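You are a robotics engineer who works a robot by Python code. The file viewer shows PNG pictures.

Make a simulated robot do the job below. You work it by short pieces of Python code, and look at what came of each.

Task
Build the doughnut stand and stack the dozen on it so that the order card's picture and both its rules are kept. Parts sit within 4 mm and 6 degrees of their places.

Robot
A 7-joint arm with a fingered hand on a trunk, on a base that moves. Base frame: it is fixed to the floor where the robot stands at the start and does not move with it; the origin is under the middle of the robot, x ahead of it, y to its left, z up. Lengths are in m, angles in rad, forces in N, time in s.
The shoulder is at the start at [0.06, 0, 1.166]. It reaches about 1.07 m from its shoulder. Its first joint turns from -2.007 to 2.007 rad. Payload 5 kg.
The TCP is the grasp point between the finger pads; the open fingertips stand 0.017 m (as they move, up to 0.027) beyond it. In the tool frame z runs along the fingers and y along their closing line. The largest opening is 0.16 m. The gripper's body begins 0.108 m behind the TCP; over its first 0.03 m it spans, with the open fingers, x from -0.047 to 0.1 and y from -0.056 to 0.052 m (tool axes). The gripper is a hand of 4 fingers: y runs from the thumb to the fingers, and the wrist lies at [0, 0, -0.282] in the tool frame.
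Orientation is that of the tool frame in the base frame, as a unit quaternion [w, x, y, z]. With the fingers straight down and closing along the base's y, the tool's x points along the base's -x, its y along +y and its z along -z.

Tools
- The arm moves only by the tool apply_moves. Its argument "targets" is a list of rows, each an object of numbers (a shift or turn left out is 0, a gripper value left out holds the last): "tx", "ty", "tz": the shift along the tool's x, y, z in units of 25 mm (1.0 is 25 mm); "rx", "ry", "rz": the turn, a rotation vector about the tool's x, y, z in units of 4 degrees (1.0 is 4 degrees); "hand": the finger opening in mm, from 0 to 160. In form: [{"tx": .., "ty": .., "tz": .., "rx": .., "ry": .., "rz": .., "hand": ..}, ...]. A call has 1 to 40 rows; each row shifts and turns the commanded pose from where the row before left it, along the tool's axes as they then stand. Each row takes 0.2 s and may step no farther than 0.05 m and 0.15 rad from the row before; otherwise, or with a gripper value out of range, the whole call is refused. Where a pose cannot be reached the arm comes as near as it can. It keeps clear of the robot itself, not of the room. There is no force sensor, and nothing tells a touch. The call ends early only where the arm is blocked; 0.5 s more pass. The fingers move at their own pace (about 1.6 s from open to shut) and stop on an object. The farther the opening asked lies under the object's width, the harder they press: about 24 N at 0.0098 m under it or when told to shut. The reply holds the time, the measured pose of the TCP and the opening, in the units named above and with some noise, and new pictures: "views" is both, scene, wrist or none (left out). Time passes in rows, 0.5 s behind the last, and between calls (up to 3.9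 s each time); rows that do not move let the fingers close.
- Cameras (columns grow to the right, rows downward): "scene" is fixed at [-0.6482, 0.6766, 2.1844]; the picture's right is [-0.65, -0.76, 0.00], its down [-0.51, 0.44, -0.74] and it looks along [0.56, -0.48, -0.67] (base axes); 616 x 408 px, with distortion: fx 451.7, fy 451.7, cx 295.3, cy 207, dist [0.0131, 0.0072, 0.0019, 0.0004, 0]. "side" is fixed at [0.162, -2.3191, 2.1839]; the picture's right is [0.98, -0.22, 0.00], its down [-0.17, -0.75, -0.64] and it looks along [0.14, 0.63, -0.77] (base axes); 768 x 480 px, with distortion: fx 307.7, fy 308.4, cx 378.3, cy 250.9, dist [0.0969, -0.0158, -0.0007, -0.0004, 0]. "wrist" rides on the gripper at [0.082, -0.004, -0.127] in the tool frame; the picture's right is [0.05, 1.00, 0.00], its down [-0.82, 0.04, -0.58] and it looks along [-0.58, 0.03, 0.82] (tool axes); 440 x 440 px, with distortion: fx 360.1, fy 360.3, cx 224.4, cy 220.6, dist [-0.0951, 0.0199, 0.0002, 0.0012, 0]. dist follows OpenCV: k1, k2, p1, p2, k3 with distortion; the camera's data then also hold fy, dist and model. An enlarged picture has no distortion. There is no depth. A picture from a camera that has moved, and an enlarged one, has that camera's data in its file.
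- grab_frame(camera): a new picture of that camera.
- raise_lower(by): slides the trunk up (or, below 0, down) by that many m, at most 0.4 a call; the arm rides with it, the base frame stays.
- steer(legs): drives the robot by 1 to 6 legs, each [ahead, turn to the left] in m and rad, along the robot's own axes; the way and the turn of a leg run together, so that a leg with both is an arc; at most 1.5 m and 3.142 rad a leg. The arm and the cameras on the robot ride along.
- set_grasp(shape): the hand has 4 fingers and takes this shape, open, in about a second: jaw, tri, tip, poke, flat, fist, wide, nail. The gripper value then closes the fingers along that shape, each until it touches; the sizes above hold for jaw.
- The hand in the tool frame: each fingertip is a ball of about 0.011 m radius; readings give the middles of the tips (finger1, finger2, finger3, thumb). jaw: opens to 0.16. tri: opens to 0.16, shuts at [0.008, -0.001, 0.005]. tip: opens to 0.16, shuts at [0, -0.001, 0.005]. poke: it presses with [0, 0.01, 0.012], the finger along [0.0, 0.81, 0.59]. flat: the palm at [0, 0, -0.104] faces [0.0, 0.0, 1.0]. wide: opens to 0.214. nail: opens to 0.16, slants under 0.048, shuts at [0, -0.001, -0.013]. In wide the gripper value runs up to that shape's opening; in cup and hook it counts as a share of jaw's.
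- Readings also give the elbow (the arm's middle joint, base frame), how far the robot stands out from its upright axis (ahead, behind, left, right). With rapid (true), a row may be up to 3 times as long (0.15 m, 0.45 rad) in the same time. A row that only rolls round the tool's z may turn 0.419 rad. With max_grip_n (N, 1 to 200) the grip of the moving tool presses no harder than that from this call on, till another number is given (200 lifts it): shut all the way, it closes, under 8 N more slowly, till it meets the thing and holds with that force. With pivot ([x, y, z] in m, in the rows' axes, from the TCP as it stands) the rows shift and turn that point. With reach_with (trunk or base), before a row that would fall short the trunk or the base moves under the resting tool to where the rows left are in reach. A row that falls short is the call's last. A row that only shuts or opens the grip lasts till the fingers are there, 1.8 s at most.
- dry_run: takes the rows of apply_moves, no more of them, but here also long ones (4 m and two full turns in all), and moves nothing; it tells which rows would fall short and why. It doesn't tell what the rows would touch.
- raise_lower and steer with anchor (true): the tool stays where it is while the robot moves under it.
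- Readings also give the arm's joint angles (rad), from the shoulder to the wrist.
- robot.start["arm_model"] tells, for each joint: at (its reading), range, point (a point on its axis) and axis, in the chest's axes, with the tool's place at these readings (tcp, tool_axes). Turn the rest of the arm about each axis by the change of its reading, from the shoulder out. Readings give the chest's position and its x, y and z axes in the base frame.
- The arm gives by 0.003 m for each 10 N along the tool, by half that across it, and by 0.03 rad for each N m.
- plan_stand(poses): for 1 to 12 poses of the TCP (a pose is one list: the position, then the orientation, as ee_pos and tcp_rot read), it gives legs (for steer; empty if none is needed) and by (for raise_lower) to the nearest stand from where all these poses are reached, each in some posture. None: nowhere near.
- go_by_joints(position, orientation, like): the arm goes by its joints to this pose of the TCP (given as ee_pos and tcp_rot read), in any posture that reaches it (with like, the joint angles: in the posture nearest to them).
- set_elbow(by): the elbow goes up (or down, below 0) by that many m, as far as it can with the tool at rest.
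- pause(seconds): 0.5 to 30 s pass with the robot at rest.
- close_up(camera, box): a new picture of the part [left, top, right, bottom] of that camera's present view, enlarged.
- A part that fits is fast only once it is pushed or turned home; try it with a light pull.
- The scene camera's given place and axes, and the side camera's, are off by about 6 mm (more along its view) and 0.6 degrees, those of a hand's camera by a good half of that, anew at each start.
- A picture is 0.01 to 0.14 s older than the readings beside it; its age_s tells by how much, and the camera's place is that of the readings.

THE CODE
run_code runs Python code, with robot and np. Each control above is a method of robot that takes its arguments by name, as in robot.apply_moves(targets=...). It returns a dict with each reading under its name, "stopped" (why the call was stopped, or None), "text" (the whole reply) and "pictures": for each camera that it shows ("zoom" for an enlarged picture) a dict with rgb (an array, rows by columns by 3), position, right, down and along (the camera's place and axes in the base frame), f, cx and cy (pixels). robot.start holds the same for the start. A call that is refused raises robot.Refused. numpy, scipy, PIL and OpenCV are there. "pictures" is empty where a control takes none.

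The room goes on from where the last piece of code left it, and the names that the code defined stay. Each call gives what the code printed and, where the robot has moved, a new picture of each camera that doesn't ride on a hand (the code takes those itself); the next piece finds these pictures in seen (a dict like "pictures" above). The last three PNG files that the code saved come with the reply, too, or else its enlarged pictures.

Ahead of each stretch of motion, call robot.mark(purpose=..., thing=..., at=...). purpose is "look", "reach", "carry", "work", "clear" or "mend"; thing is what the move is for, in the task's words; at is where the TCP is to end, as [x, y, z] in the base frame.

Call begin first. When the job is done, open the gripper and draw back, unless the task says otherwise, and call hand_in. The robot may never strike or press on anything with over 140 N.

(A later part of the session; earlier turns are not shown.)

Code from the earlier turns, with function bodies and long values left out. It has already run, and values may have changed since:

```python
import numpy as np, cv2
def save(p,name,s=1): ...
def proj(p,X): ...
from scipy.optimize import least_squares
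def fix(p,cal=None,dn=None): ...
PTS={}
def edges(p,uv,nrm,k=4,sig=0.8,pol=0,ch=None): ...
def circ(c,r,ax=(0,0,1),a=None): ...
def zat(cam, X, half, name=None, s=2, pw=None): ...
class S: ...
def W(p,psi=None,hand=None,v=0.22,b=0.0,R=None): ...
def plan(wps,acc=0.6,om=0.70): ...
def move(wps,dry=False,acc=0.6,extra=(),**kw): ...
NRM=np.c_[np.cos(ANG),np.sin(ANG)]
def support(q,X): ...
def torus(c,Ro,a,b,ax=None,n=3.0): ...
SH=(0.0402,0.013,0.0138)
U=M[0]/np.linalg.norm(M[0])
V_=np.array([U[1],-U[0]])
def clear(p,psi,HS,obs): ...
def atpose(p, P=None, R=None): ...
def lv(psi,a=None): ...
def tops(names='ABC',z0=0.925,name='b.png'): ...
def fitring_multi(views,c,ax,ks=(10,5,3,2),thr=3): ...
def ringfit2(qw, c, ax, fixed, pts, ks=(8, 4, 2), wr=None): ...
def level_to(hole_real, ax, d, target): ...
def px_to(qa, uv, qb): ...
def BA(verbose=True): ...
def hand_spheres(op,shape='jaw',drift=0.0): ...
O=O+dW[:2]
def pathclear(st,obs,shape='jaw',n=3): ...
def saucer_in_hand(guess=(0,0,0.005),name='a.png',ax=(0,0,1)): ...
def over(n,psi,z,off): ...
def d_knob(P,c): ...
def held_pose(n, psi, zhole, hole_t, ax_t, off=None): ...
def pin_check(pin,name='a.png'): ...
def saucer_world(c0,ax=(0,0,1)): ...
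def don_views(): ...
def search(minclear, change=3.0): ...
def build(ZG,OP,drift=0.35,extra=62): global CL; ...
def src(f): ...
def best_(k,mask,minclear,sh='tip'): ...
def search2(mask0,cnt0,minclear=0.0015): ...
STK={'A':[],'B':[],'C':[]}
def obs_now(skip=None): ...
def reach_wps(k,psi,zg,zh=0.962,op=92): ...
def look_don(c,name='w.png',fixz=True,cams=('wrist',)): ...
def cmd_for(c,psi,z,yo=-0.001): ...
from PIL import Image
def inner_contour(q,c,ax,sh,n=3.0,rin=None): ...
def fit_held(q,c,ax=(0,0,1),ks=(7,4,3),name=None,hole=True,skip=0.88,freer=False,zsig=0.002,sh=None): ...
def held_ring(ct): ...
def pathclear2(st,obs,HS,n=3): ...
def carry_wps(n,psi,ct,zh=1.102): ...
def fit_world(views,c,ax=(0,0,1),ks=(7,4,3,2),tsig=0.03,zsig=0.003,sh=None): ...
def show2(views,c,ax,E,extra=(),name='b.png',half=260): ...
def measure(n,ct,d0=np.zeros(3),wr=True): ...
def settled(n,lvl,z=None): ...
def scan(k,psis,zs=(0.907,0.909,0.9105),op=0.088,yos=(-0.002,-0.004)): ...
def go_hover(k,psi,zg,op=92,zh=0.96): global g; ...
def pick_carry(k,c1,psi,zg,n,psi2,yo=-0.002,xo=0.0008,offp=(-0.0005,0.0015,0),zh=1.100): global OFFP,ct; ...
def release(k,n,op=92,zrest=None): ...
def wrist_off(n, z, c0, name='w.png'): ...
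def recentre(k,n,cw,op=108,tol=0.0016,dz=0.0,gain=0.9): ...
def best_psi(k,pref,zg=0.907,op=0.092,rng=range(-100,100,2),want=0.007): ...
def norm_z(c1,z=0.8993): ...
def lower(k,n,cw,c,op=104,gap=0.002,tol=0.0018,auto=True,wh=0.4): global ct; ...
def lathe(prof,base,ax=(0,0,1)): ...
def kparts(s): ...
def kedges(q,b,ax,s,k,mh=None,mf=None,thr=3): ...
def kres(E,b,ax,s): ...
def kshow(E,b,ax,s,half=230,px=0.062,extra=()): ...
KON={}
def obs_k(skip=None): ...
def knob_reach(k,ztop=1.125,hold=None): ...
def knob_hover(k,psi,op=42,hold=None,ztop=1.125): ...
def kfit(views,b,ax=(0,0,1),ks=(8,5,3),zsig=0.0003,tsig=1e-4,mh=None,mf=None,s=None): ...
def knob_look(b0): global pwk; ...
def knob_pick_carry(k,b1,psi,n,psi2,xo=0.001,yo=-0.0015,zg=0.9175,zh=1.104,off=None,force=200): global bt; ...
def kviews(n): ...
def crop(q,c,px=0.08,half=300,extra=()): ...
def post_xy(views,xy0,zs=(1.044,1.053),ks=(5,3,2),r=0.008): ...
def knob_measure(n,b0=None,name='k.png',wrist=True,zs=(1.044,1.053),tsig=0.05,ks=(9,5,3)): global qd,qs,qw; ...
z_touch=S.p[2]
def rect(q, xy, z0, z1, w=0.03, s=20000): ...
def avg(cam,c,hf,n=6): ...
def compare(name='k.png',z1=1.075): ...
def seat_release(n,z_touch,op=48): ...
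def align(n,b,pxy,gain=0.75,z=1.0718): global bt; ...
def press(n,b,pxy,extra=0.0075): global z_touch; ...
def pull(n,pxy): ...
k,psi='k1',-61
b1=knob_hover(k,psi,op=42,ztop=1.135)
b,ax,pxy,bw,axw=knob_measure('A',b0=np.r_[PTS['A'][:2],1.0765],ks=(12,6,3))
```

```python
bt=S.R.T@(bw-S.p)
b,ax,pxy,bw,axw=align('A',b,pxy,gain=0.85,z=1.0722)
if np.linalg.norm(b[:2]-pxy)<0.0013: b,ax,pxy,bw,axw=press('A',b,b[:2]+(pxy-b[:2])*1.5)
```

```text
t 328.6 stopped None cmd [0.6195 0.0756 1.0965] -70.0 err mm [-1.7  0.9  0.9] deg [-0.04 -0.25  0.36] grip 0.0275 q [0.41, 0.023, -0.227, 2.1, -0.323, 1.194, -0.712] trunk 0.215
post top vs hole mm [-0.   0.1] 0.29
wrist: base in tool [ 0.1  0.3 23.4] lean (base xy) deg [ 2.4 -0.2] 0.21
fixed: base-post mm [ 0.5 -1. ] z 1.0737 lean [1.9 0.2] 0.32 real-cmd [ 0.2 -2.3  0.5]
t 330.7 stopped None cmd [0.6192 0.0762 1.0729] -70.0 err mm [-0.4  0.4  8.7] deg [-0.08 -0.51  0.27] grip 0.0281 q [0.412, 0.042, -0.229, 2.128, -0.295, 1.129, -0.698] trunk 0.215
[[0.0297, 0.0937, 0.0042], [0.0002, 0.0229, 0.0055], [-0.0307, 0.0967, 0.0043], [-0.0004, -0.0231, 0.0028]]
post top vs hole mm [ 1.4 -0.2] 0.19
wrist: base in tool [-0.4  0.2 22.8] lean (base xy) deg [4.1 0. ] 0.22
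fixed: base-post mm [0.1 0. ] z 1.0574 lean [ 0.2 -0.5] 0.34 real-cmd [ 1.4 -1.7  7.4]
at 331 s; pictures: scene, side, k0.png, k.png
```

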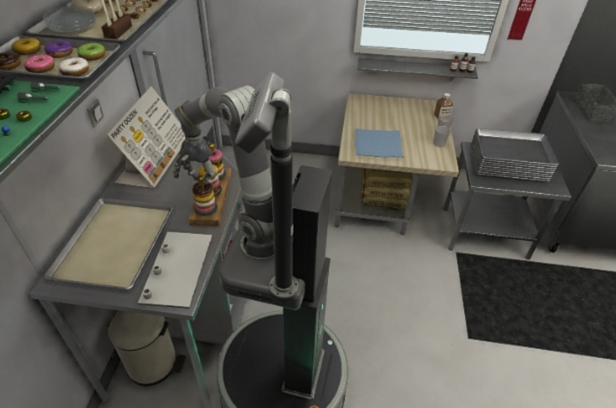

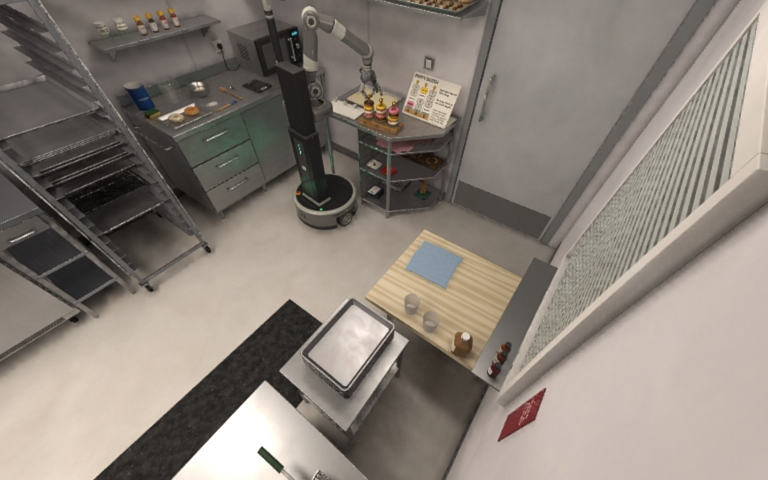

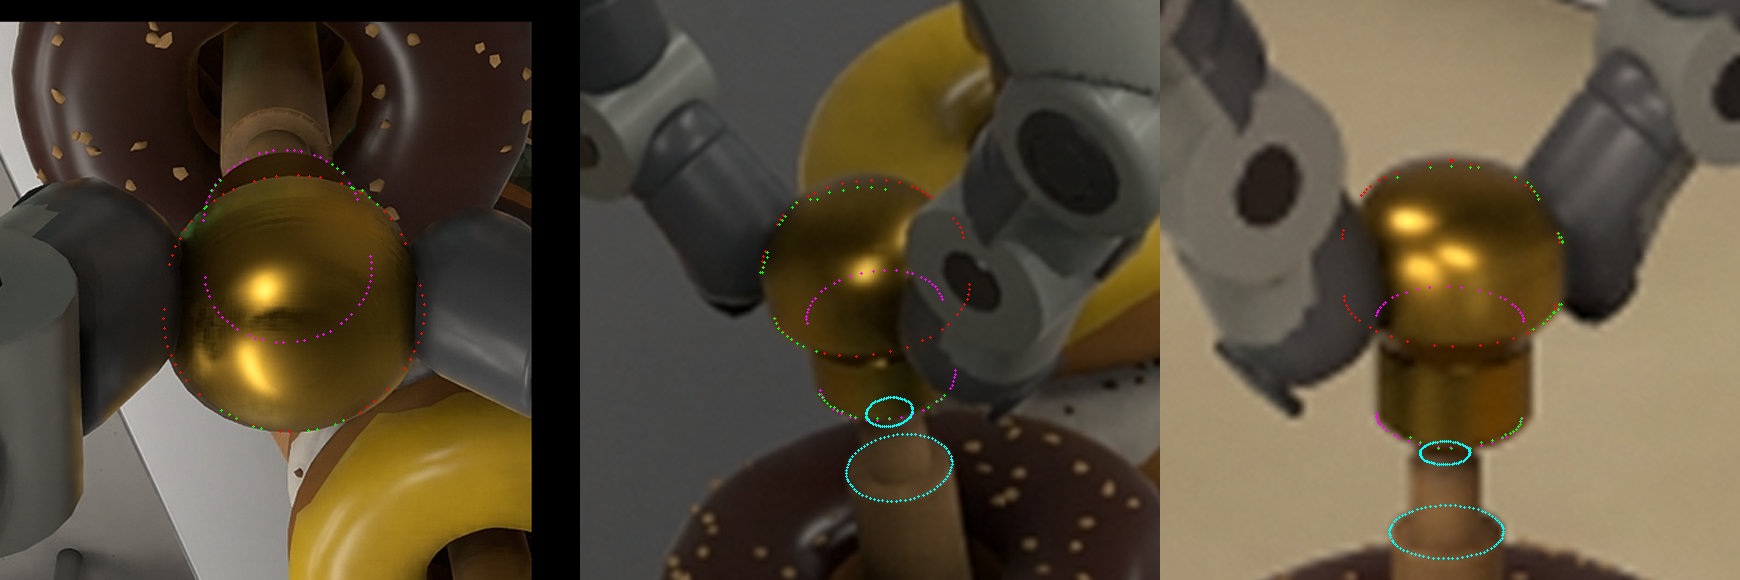

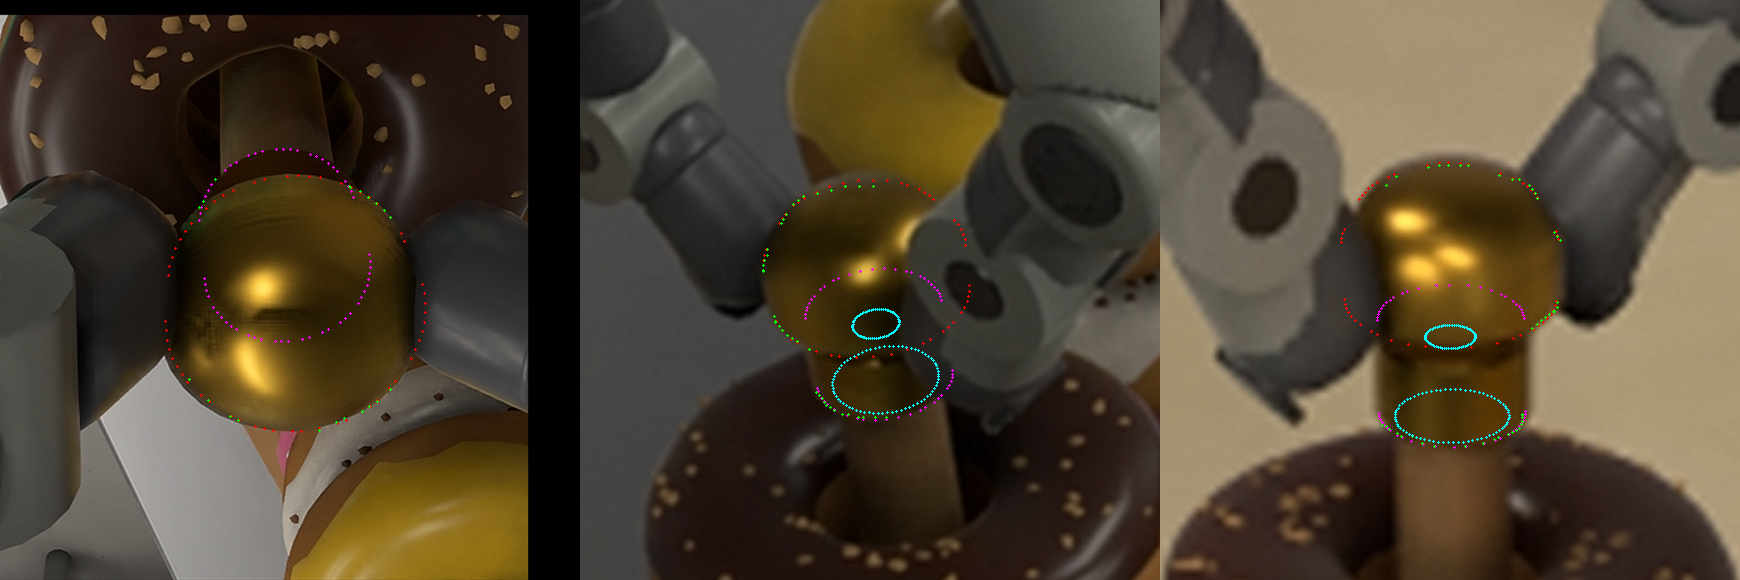

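```python
b,ax,pxy,bw,axw=pull('A',pxy)
```

```text
t 331.7 stopped None cmd [0.6192 0.0762 1.0844] -70.0 err mm [-1.8  0.2  1.3] deg [ 0.06 -0.32  0.36] grip 0.0279 q [0.41, 0.033, -0.229, 2.124, -0.305, 1.15, -0.703] trunk 0.215
post top vs hole mm [-0.1 -0.9] 0.15
wrist: base in tool [ 0.5  0.5 22.9] lean (base xy) deg [ 1.3 -1.4] 0.3
fixed: base-post mm [-0.   0.1] z 1.0609 lean [-0.4 -0.9] 0.31 real-cmd [-0.2 -3.3 -0.6]
at 332 s; pictures: scene, side, k.png, c.png
```

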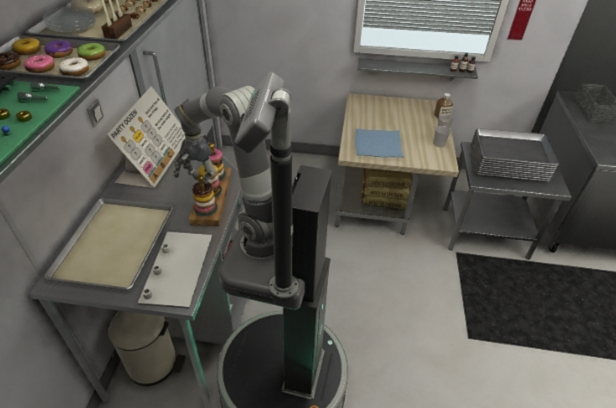

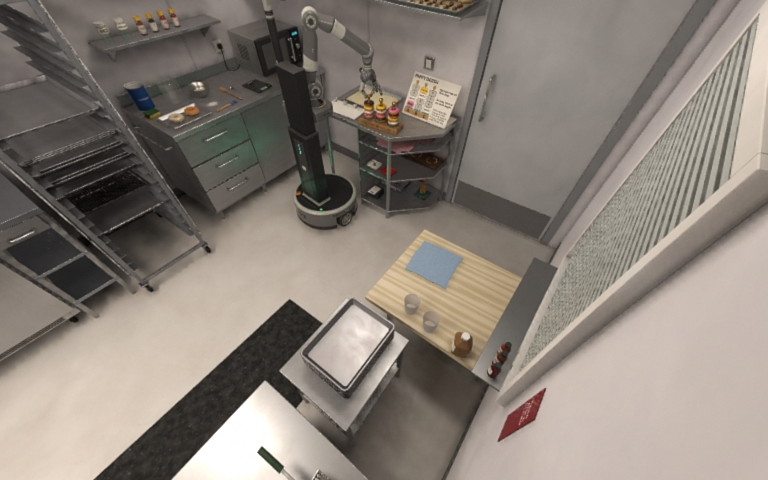

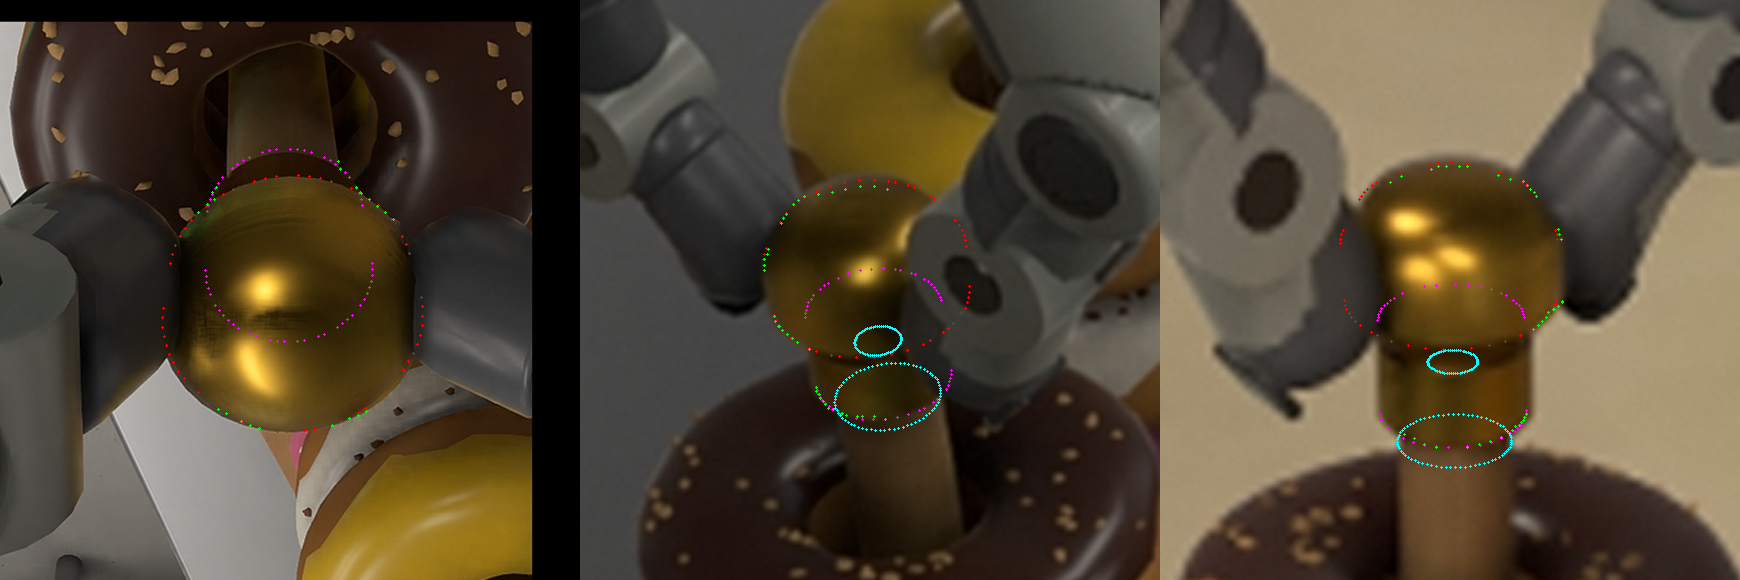

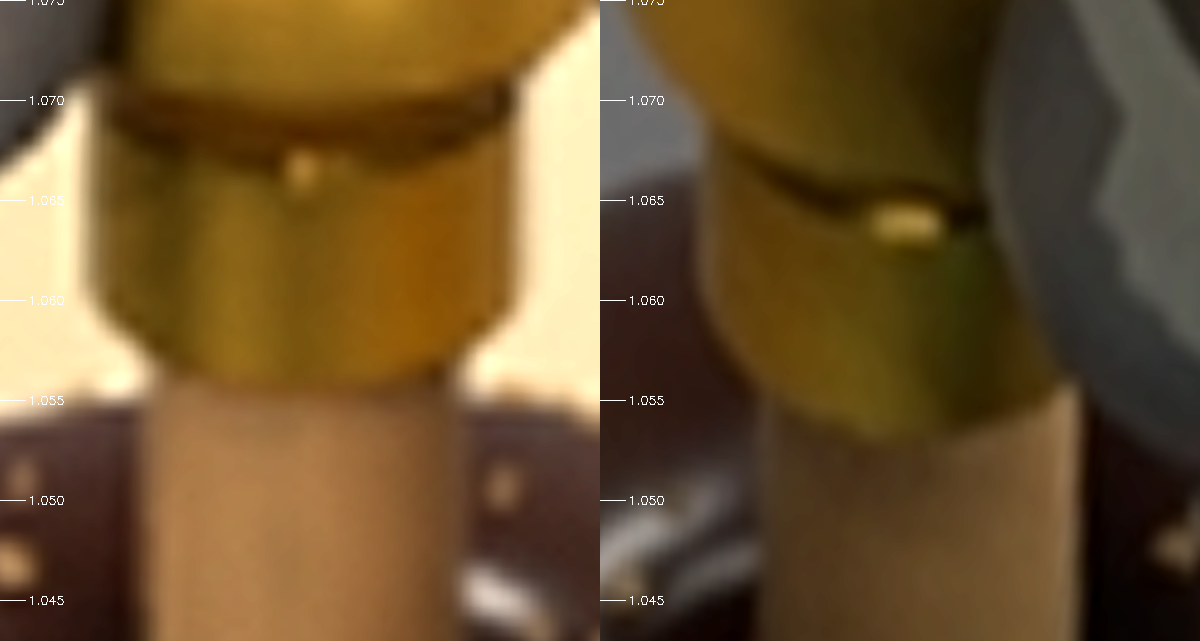

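```python
seat_release('A',z_touch,op=52); KON['k1']='A'
end=np.array([0.53,0.27,1.17])
wps=[W(np.r_[S.p[:2],1.16],hand=90,v=0.18,b=0.035),W(end,psi=-58,hand=120,v=0.2)]
rows,st=plan(wps); S0=(S.p,S.R); S.p,S.R=st[1][0],st[1][1]; cl=pathclear(st[2:],obs_k(),'tip'); S.p,S.R=S0; print(cl); assert cl[0]>0.006
robot.mark(purpose='clear',thing='doughnut stand',at=[float(x) for x in end]); r=move(wps)
save(robot.grab_frame(camera='wrist')['pictures']['wrist'],'w.png',2)
m=np.r_[PTS['B'][:2],1.0]; qs=fix(zat('scene',m,58,'s.png')); qd=fix(zat('side',m,28,'d.png'))
```

```text
t 332.5 stopped None cmd [0.6192 0.0762 1.0789] -70.0 err mm [-0.7 -1.   3.5] deg [-0.01 -0.41  0.2 ] grip 0.0279 q [0.412, 0.04, -0.23, 2.126, -0.298, 1.138, -0.702] trunk 0.215
t 334.0 stopped None cmd [0.6192 0.0762 1.0789] -70.0 err mm [-1.4 -0.6  0.6] deg [-0.04 -0.25  0.2 ] grip 0.0526 q [0.412, 0.044, -0.229, 2.128, -0.297, 1.134, -0.7] trunk 0.215
tips [[0.0299, 0.1188, -0.0107], [0.0002, 0.0369, 0.006], [-0.0301, 0.1221, -0.0132], [0.0003, -0.0385, 0.0036]]
post top vs hole [-0.1 -0.1] knob [-0.3  0.2] z 1.0577 lean [-0.8  0. ] 0.36
(0.04602326267758179, 'knobA')
t 336.5 stopped None cmd [0.53 0.27 1.17] -58.0 err mm [-0.9 -0.4  0.9] deg [-0.04  0.16 -0.05] grip 0.1193 q [0.155, -0.148, 0.066, 2.079, -0.403, 1.438, -0.454] trunk 0.215
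at 336 s; pictures: scene, side, w.png, s.png, d.png
```

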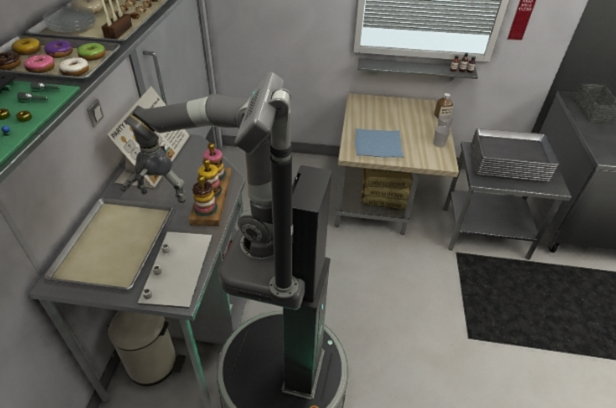

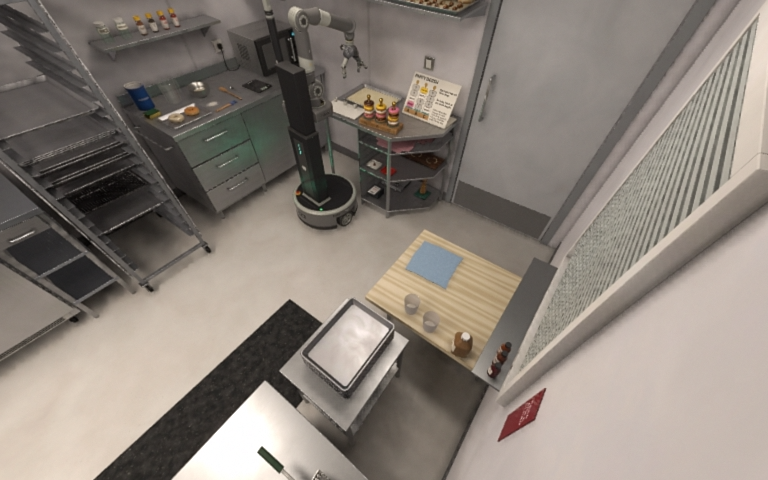

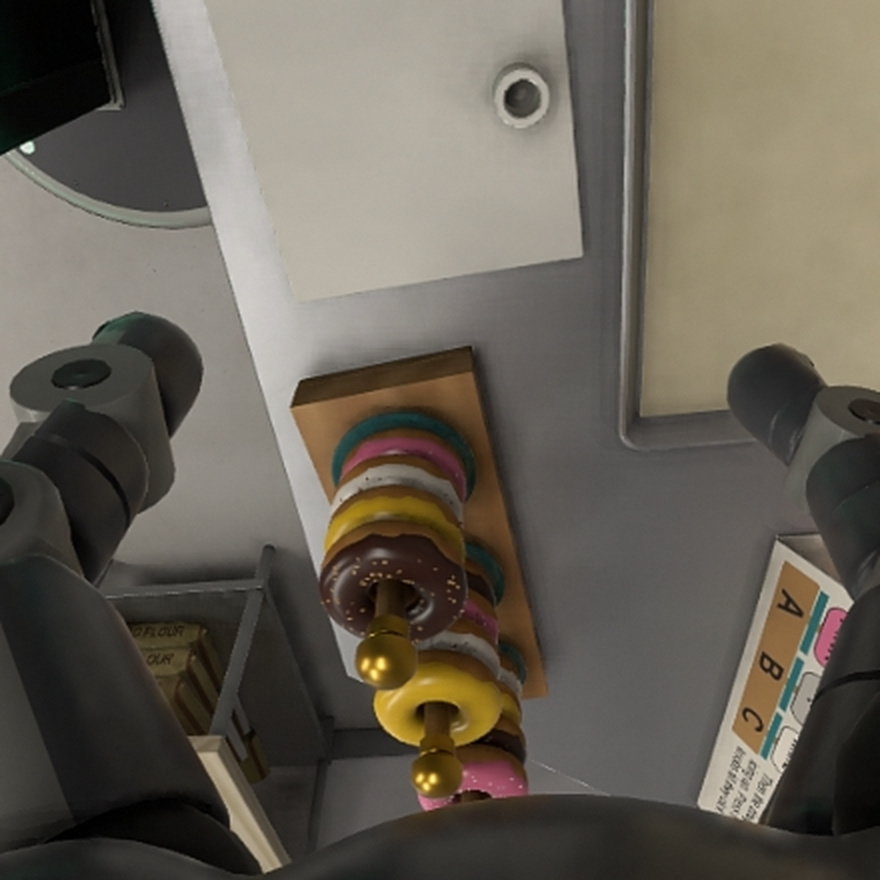

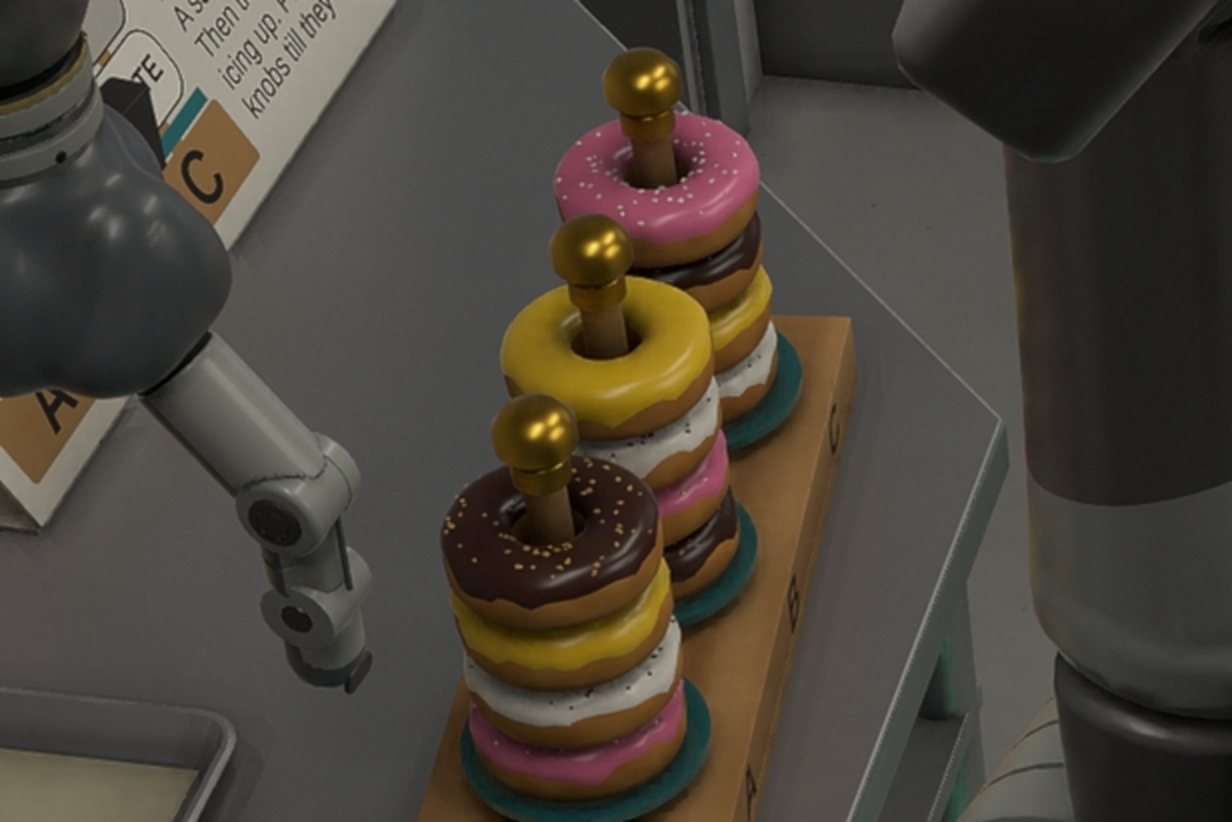

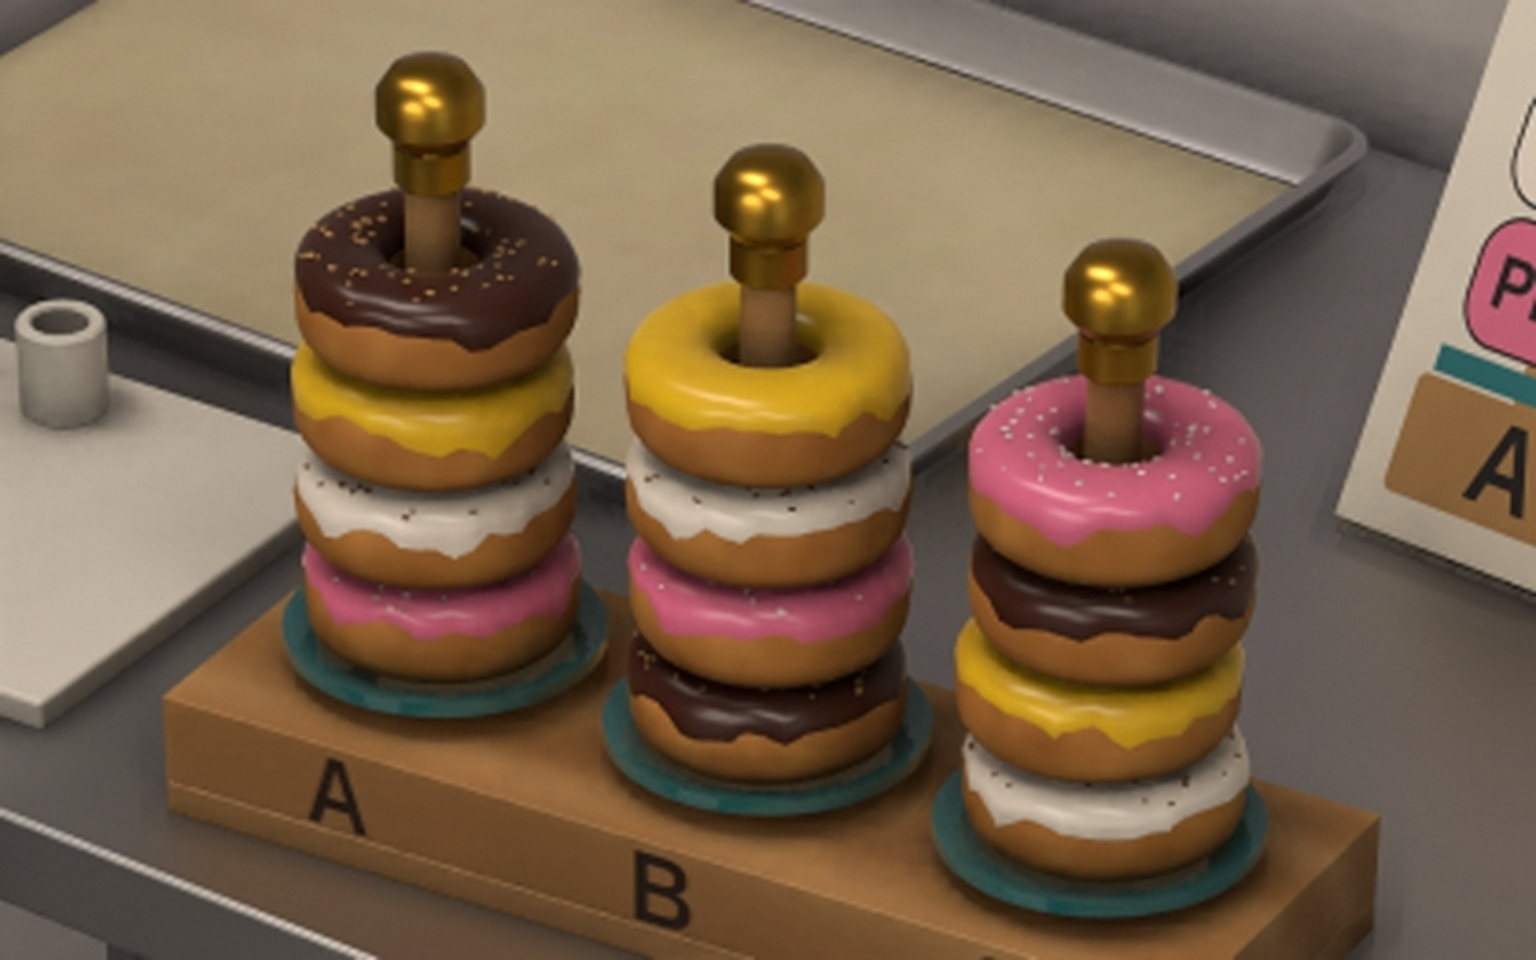

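```python
ALL={(n,i):np.r_[PTS[n][:2],0.9402+0.0289*i] for n in 'ABC' for i in range(4)}
def visible(q,uv,me):
    ok=np.ones(len(uv),bool)
    for key,c in ALL.items():
        if key==me: continue
        front=(key[0]==me[0] and key[1]>me[1]) or (key[0]!=me[0] and np.linalg.norm((c-q['position'])[:2])<np.linalg.norm((ALL[me]-q['position'])[:2]))
        if front:
            hull=cv2.convexHull(support(q,torus(c,*SH)).astype(np.float32))
            ok&=np.array([cv2.pointPolygonTest(hull,(float(u),float(v)),True)<-4 for u,v in uv])
    return ok
for key,c in ALL.items():
    x=c.copy()
    for kk in (6,3,2):
        E=[]
        for q in (qs,qd):
            P=support(q,torus(x,*SH)); e,st=edges(q,P,NRM,kk); E.append((q,e,(st>3)&visible(q,P,key)))
        so=least_squares(lambda x:np.concatenate([((e-support(q,torus(x,*SH)))*NRM).sum(1)[ok] for q,e,ok in E]+[[(x[2]-c[2])/0.0004]]),x,loss='soft_l1',f_scale=0.5,x_scale=1e-3); x=so.x
    print(key,STK[key[0]][key[1]],np.round((x-c)*1e3,1),'off',round(np.linalg.norm((x-c)[:2])*1e3,1))
for n in 'ABC':
    c=np.r_[PTS[n][:2],1.075]; V=[fix(zat('scene',c,45)),fix(zat('side',c,20))]
    b,ax,E,res=kfit(V,np.r_[PTS[n][:2],1.058],ks=(6,4,3),zsig=0.005,tsig=0.05); print('knob',n,np.round((b-PTS[n])[:2]*1e3,1),round(b[2],4),np.round(np.degrees(ax[:2]),1))
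q=fix(zat('scene',[0.66,0.36,0.9],95))
cups=[circ(np.array([x_,y_,0.918]),0.0137) for x_,y_ in ((0.397,0.451),(0.471,0.376),(0.545,0.303))]
cor=[np.r_[O+U*u+V_*v,0.8843] for u,v in ((-0.049,-0.047),(0.355,-0.047),(0.355,0.245),(-0.049,0.245))]
ln=np.concatenate([np.linspace(cor[i],cor[(i+1)%4],60) for i in range(4)])
im=cv2.resize(q['rgb'],None,fx=2,fy=2,interpolation=cv2.INTER_CUBIC)
for X in cups+[ln]:
    for u,v in proj(q,X): cv2.circle(im,(int(2*u+1),int(2*v+1)),1,(255,0,0),-1)
Image.fromarray(im).save('chk.png')
```

```text
('A', 0) p2 [1.  0.6 0.1] off 1.2
('A', 1) w2 [-0.8  0.6 -1.2] off 0.9
('A', 2) y2 [-0.9  0.7 -0.6] off 1.1
('A', 3) c1 [ 0.3  0.3 -0. ] off 0.4
('B', 0) c3 [ 0.4 -0.7  0.1] off 0.8
('B', 1) p3 [ 1.  -0.1 -0.2] off 1.1
('B', 2) w1 [ 0.2  1.3 -0.1] off 1.3
('B', 3) y1 [-0.4 -0.4 -0.1] off 0.6
('C', 0) w3 [2.2 3.3 0.1] off 4.0
('C', 1) y3 [-1.3  2.3 -0.6] off 2.6
('C', 2) c2 [ 1.8  1.8 -3.2] off 2.5
('C', 3) p1 [ 0.2 -0.1  0.4] off 0.2
knob A [-0.5  0.3] 1.0577 [-0.  -0.2]
knob B [-0.8  0.7] 1.0573 [-0.6  0. ]
knob C [-0.3  0.1] 1.0576 [0.2 0.1]
at 336 s; pictures: chk.png
```

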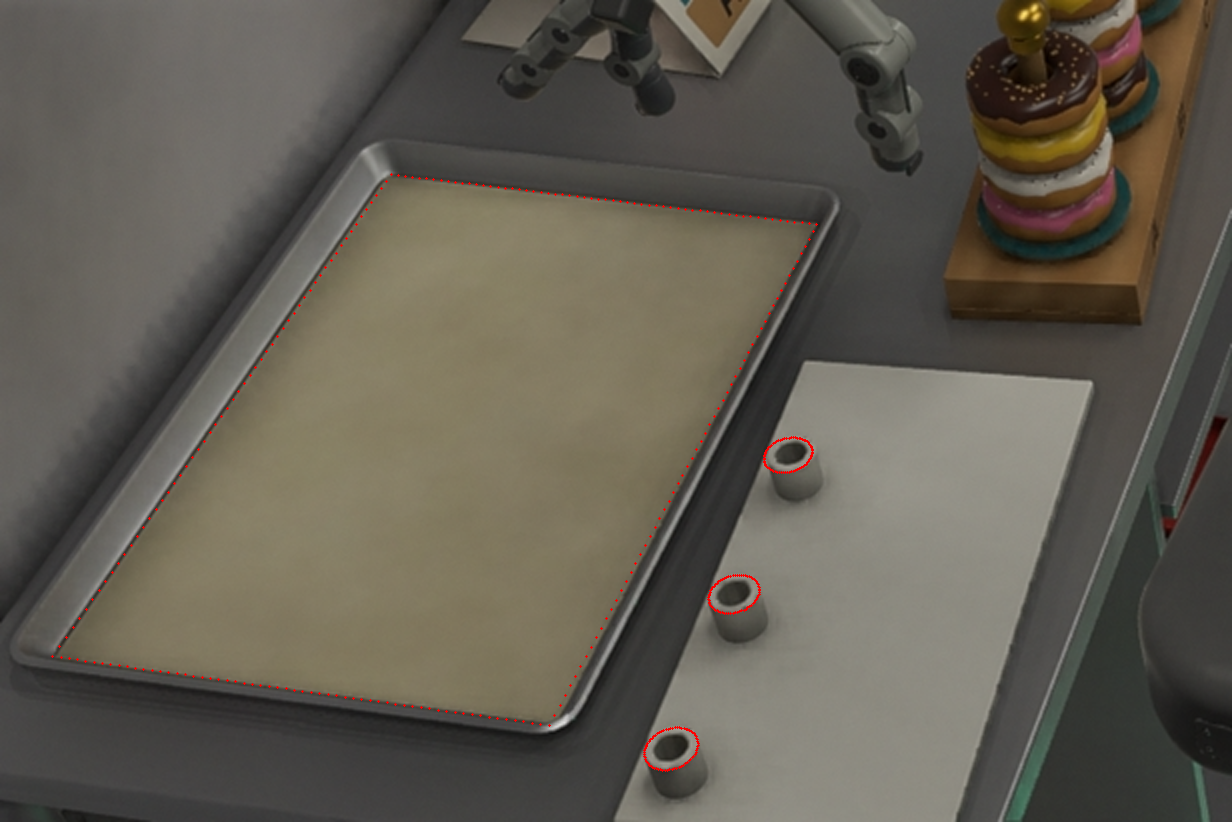

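```python
def rect2(q,xy,z0=0.905,z1=1.06,w=0.11,s=7000,R=0.0402):
    d=np.r_[xy,0]-q['position']; t=np.cross(d,[0,0,1.]); t/=np.linalg.norm(t)
    a=np.arange(-w/2,w/2,1/s); z=np.arange(z1,z0,-1/s); A,Zz=np.meshgrid(a,z)
    X=np.r_[xy,0]+A[...,None]*t+Zz[...,None]*np.array([0,0,1.]); uv=proj(q,X.reshape(-1,3)).reshape(*A.shape,2).astype(np.float32)
    im=np.clip(cv2.remap(q['rgb'],uv[...,0],uv[...,1],cv2.INTER_CUBIC)*1.4,0,255).astype(np.uint8)
    for xx,col in ((-R,(0,255,0)),(R,(0,255,0)),(-R-0.004,(255,0,0)),(R+0.004,(255,0,0))):
        u=int(round((xx+w/2)*s)); im[::6,u]=col; im[1::6,u]=col
    for i in range(4):
        y=int((z1-0.9402-0.0289*i)*s); im[y,:20]=255; im[y,-20:]=255
    return im,t
c=np.r_[PTS['C'][:2],0.98]
i1,t1=rect2(avg('side',c,20,4),PTS['C'][:2]); i2,t2=rect2(avg('scene',c,40,4),PTS['C'][:2]); print(t1,t2)
Image.fromarray(np.hstack([i1,i2])).save('chk.png')
```

```text
[ 0.9641 -0.2654  0.    ] [-0.4649 -0.8854  0.    ]
at 336 s; pictures: chk.png
```

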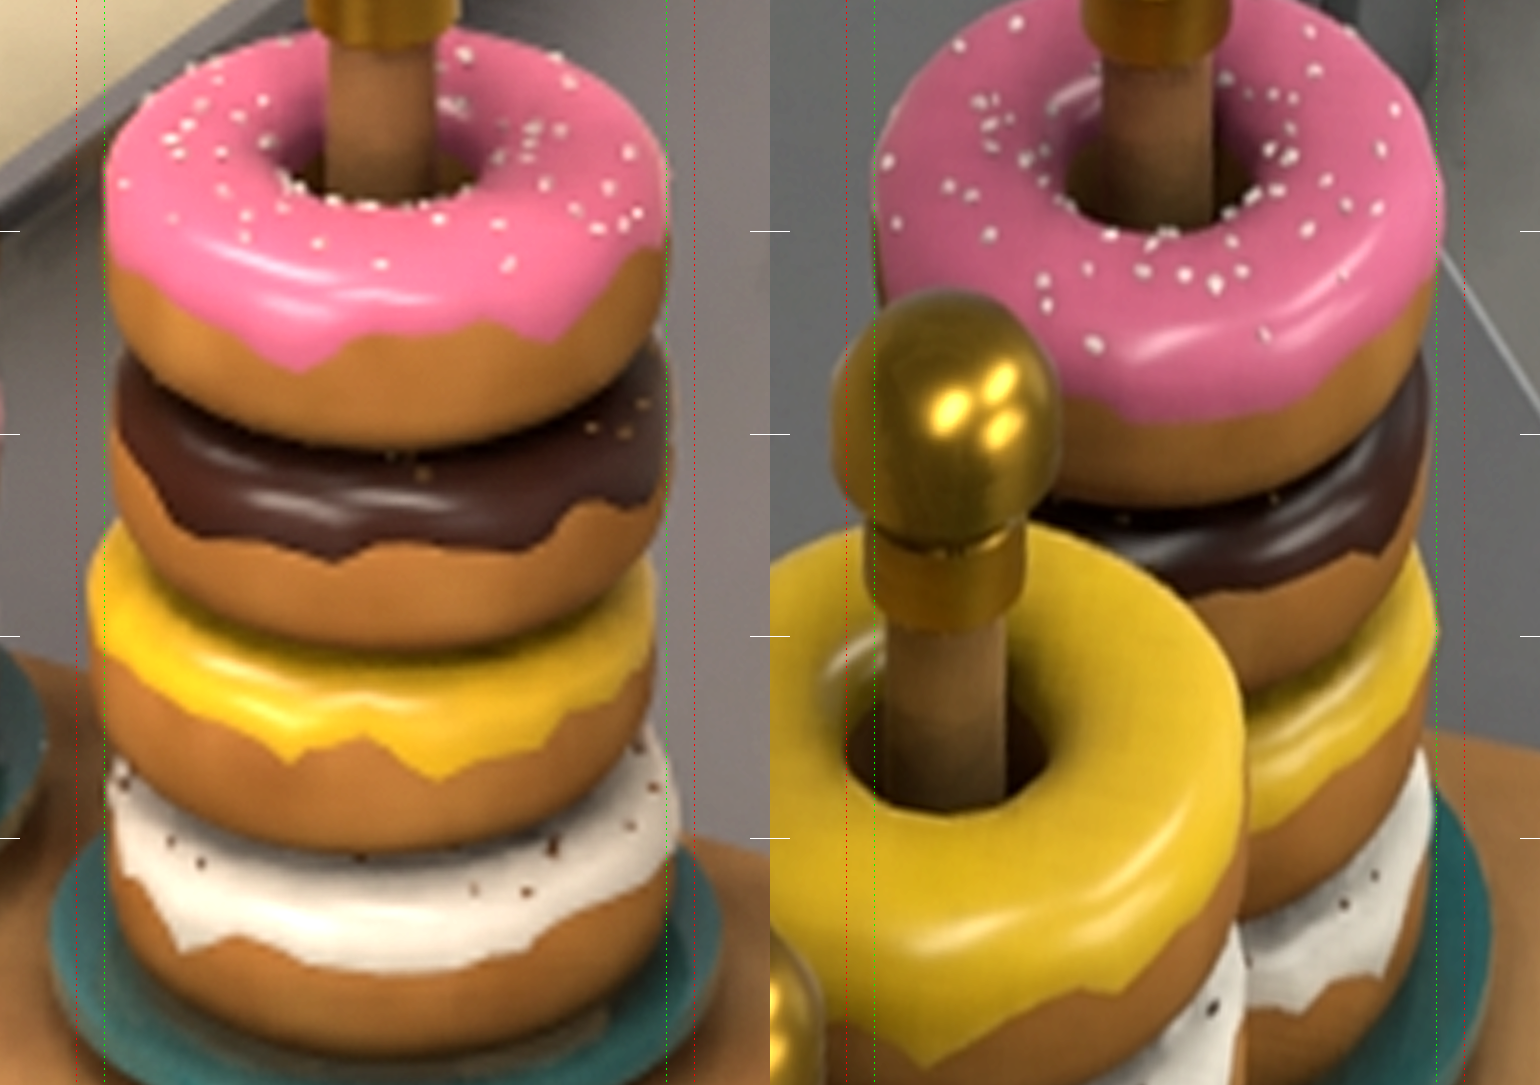

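Request:
hand_in()

```text
Handed in.
```

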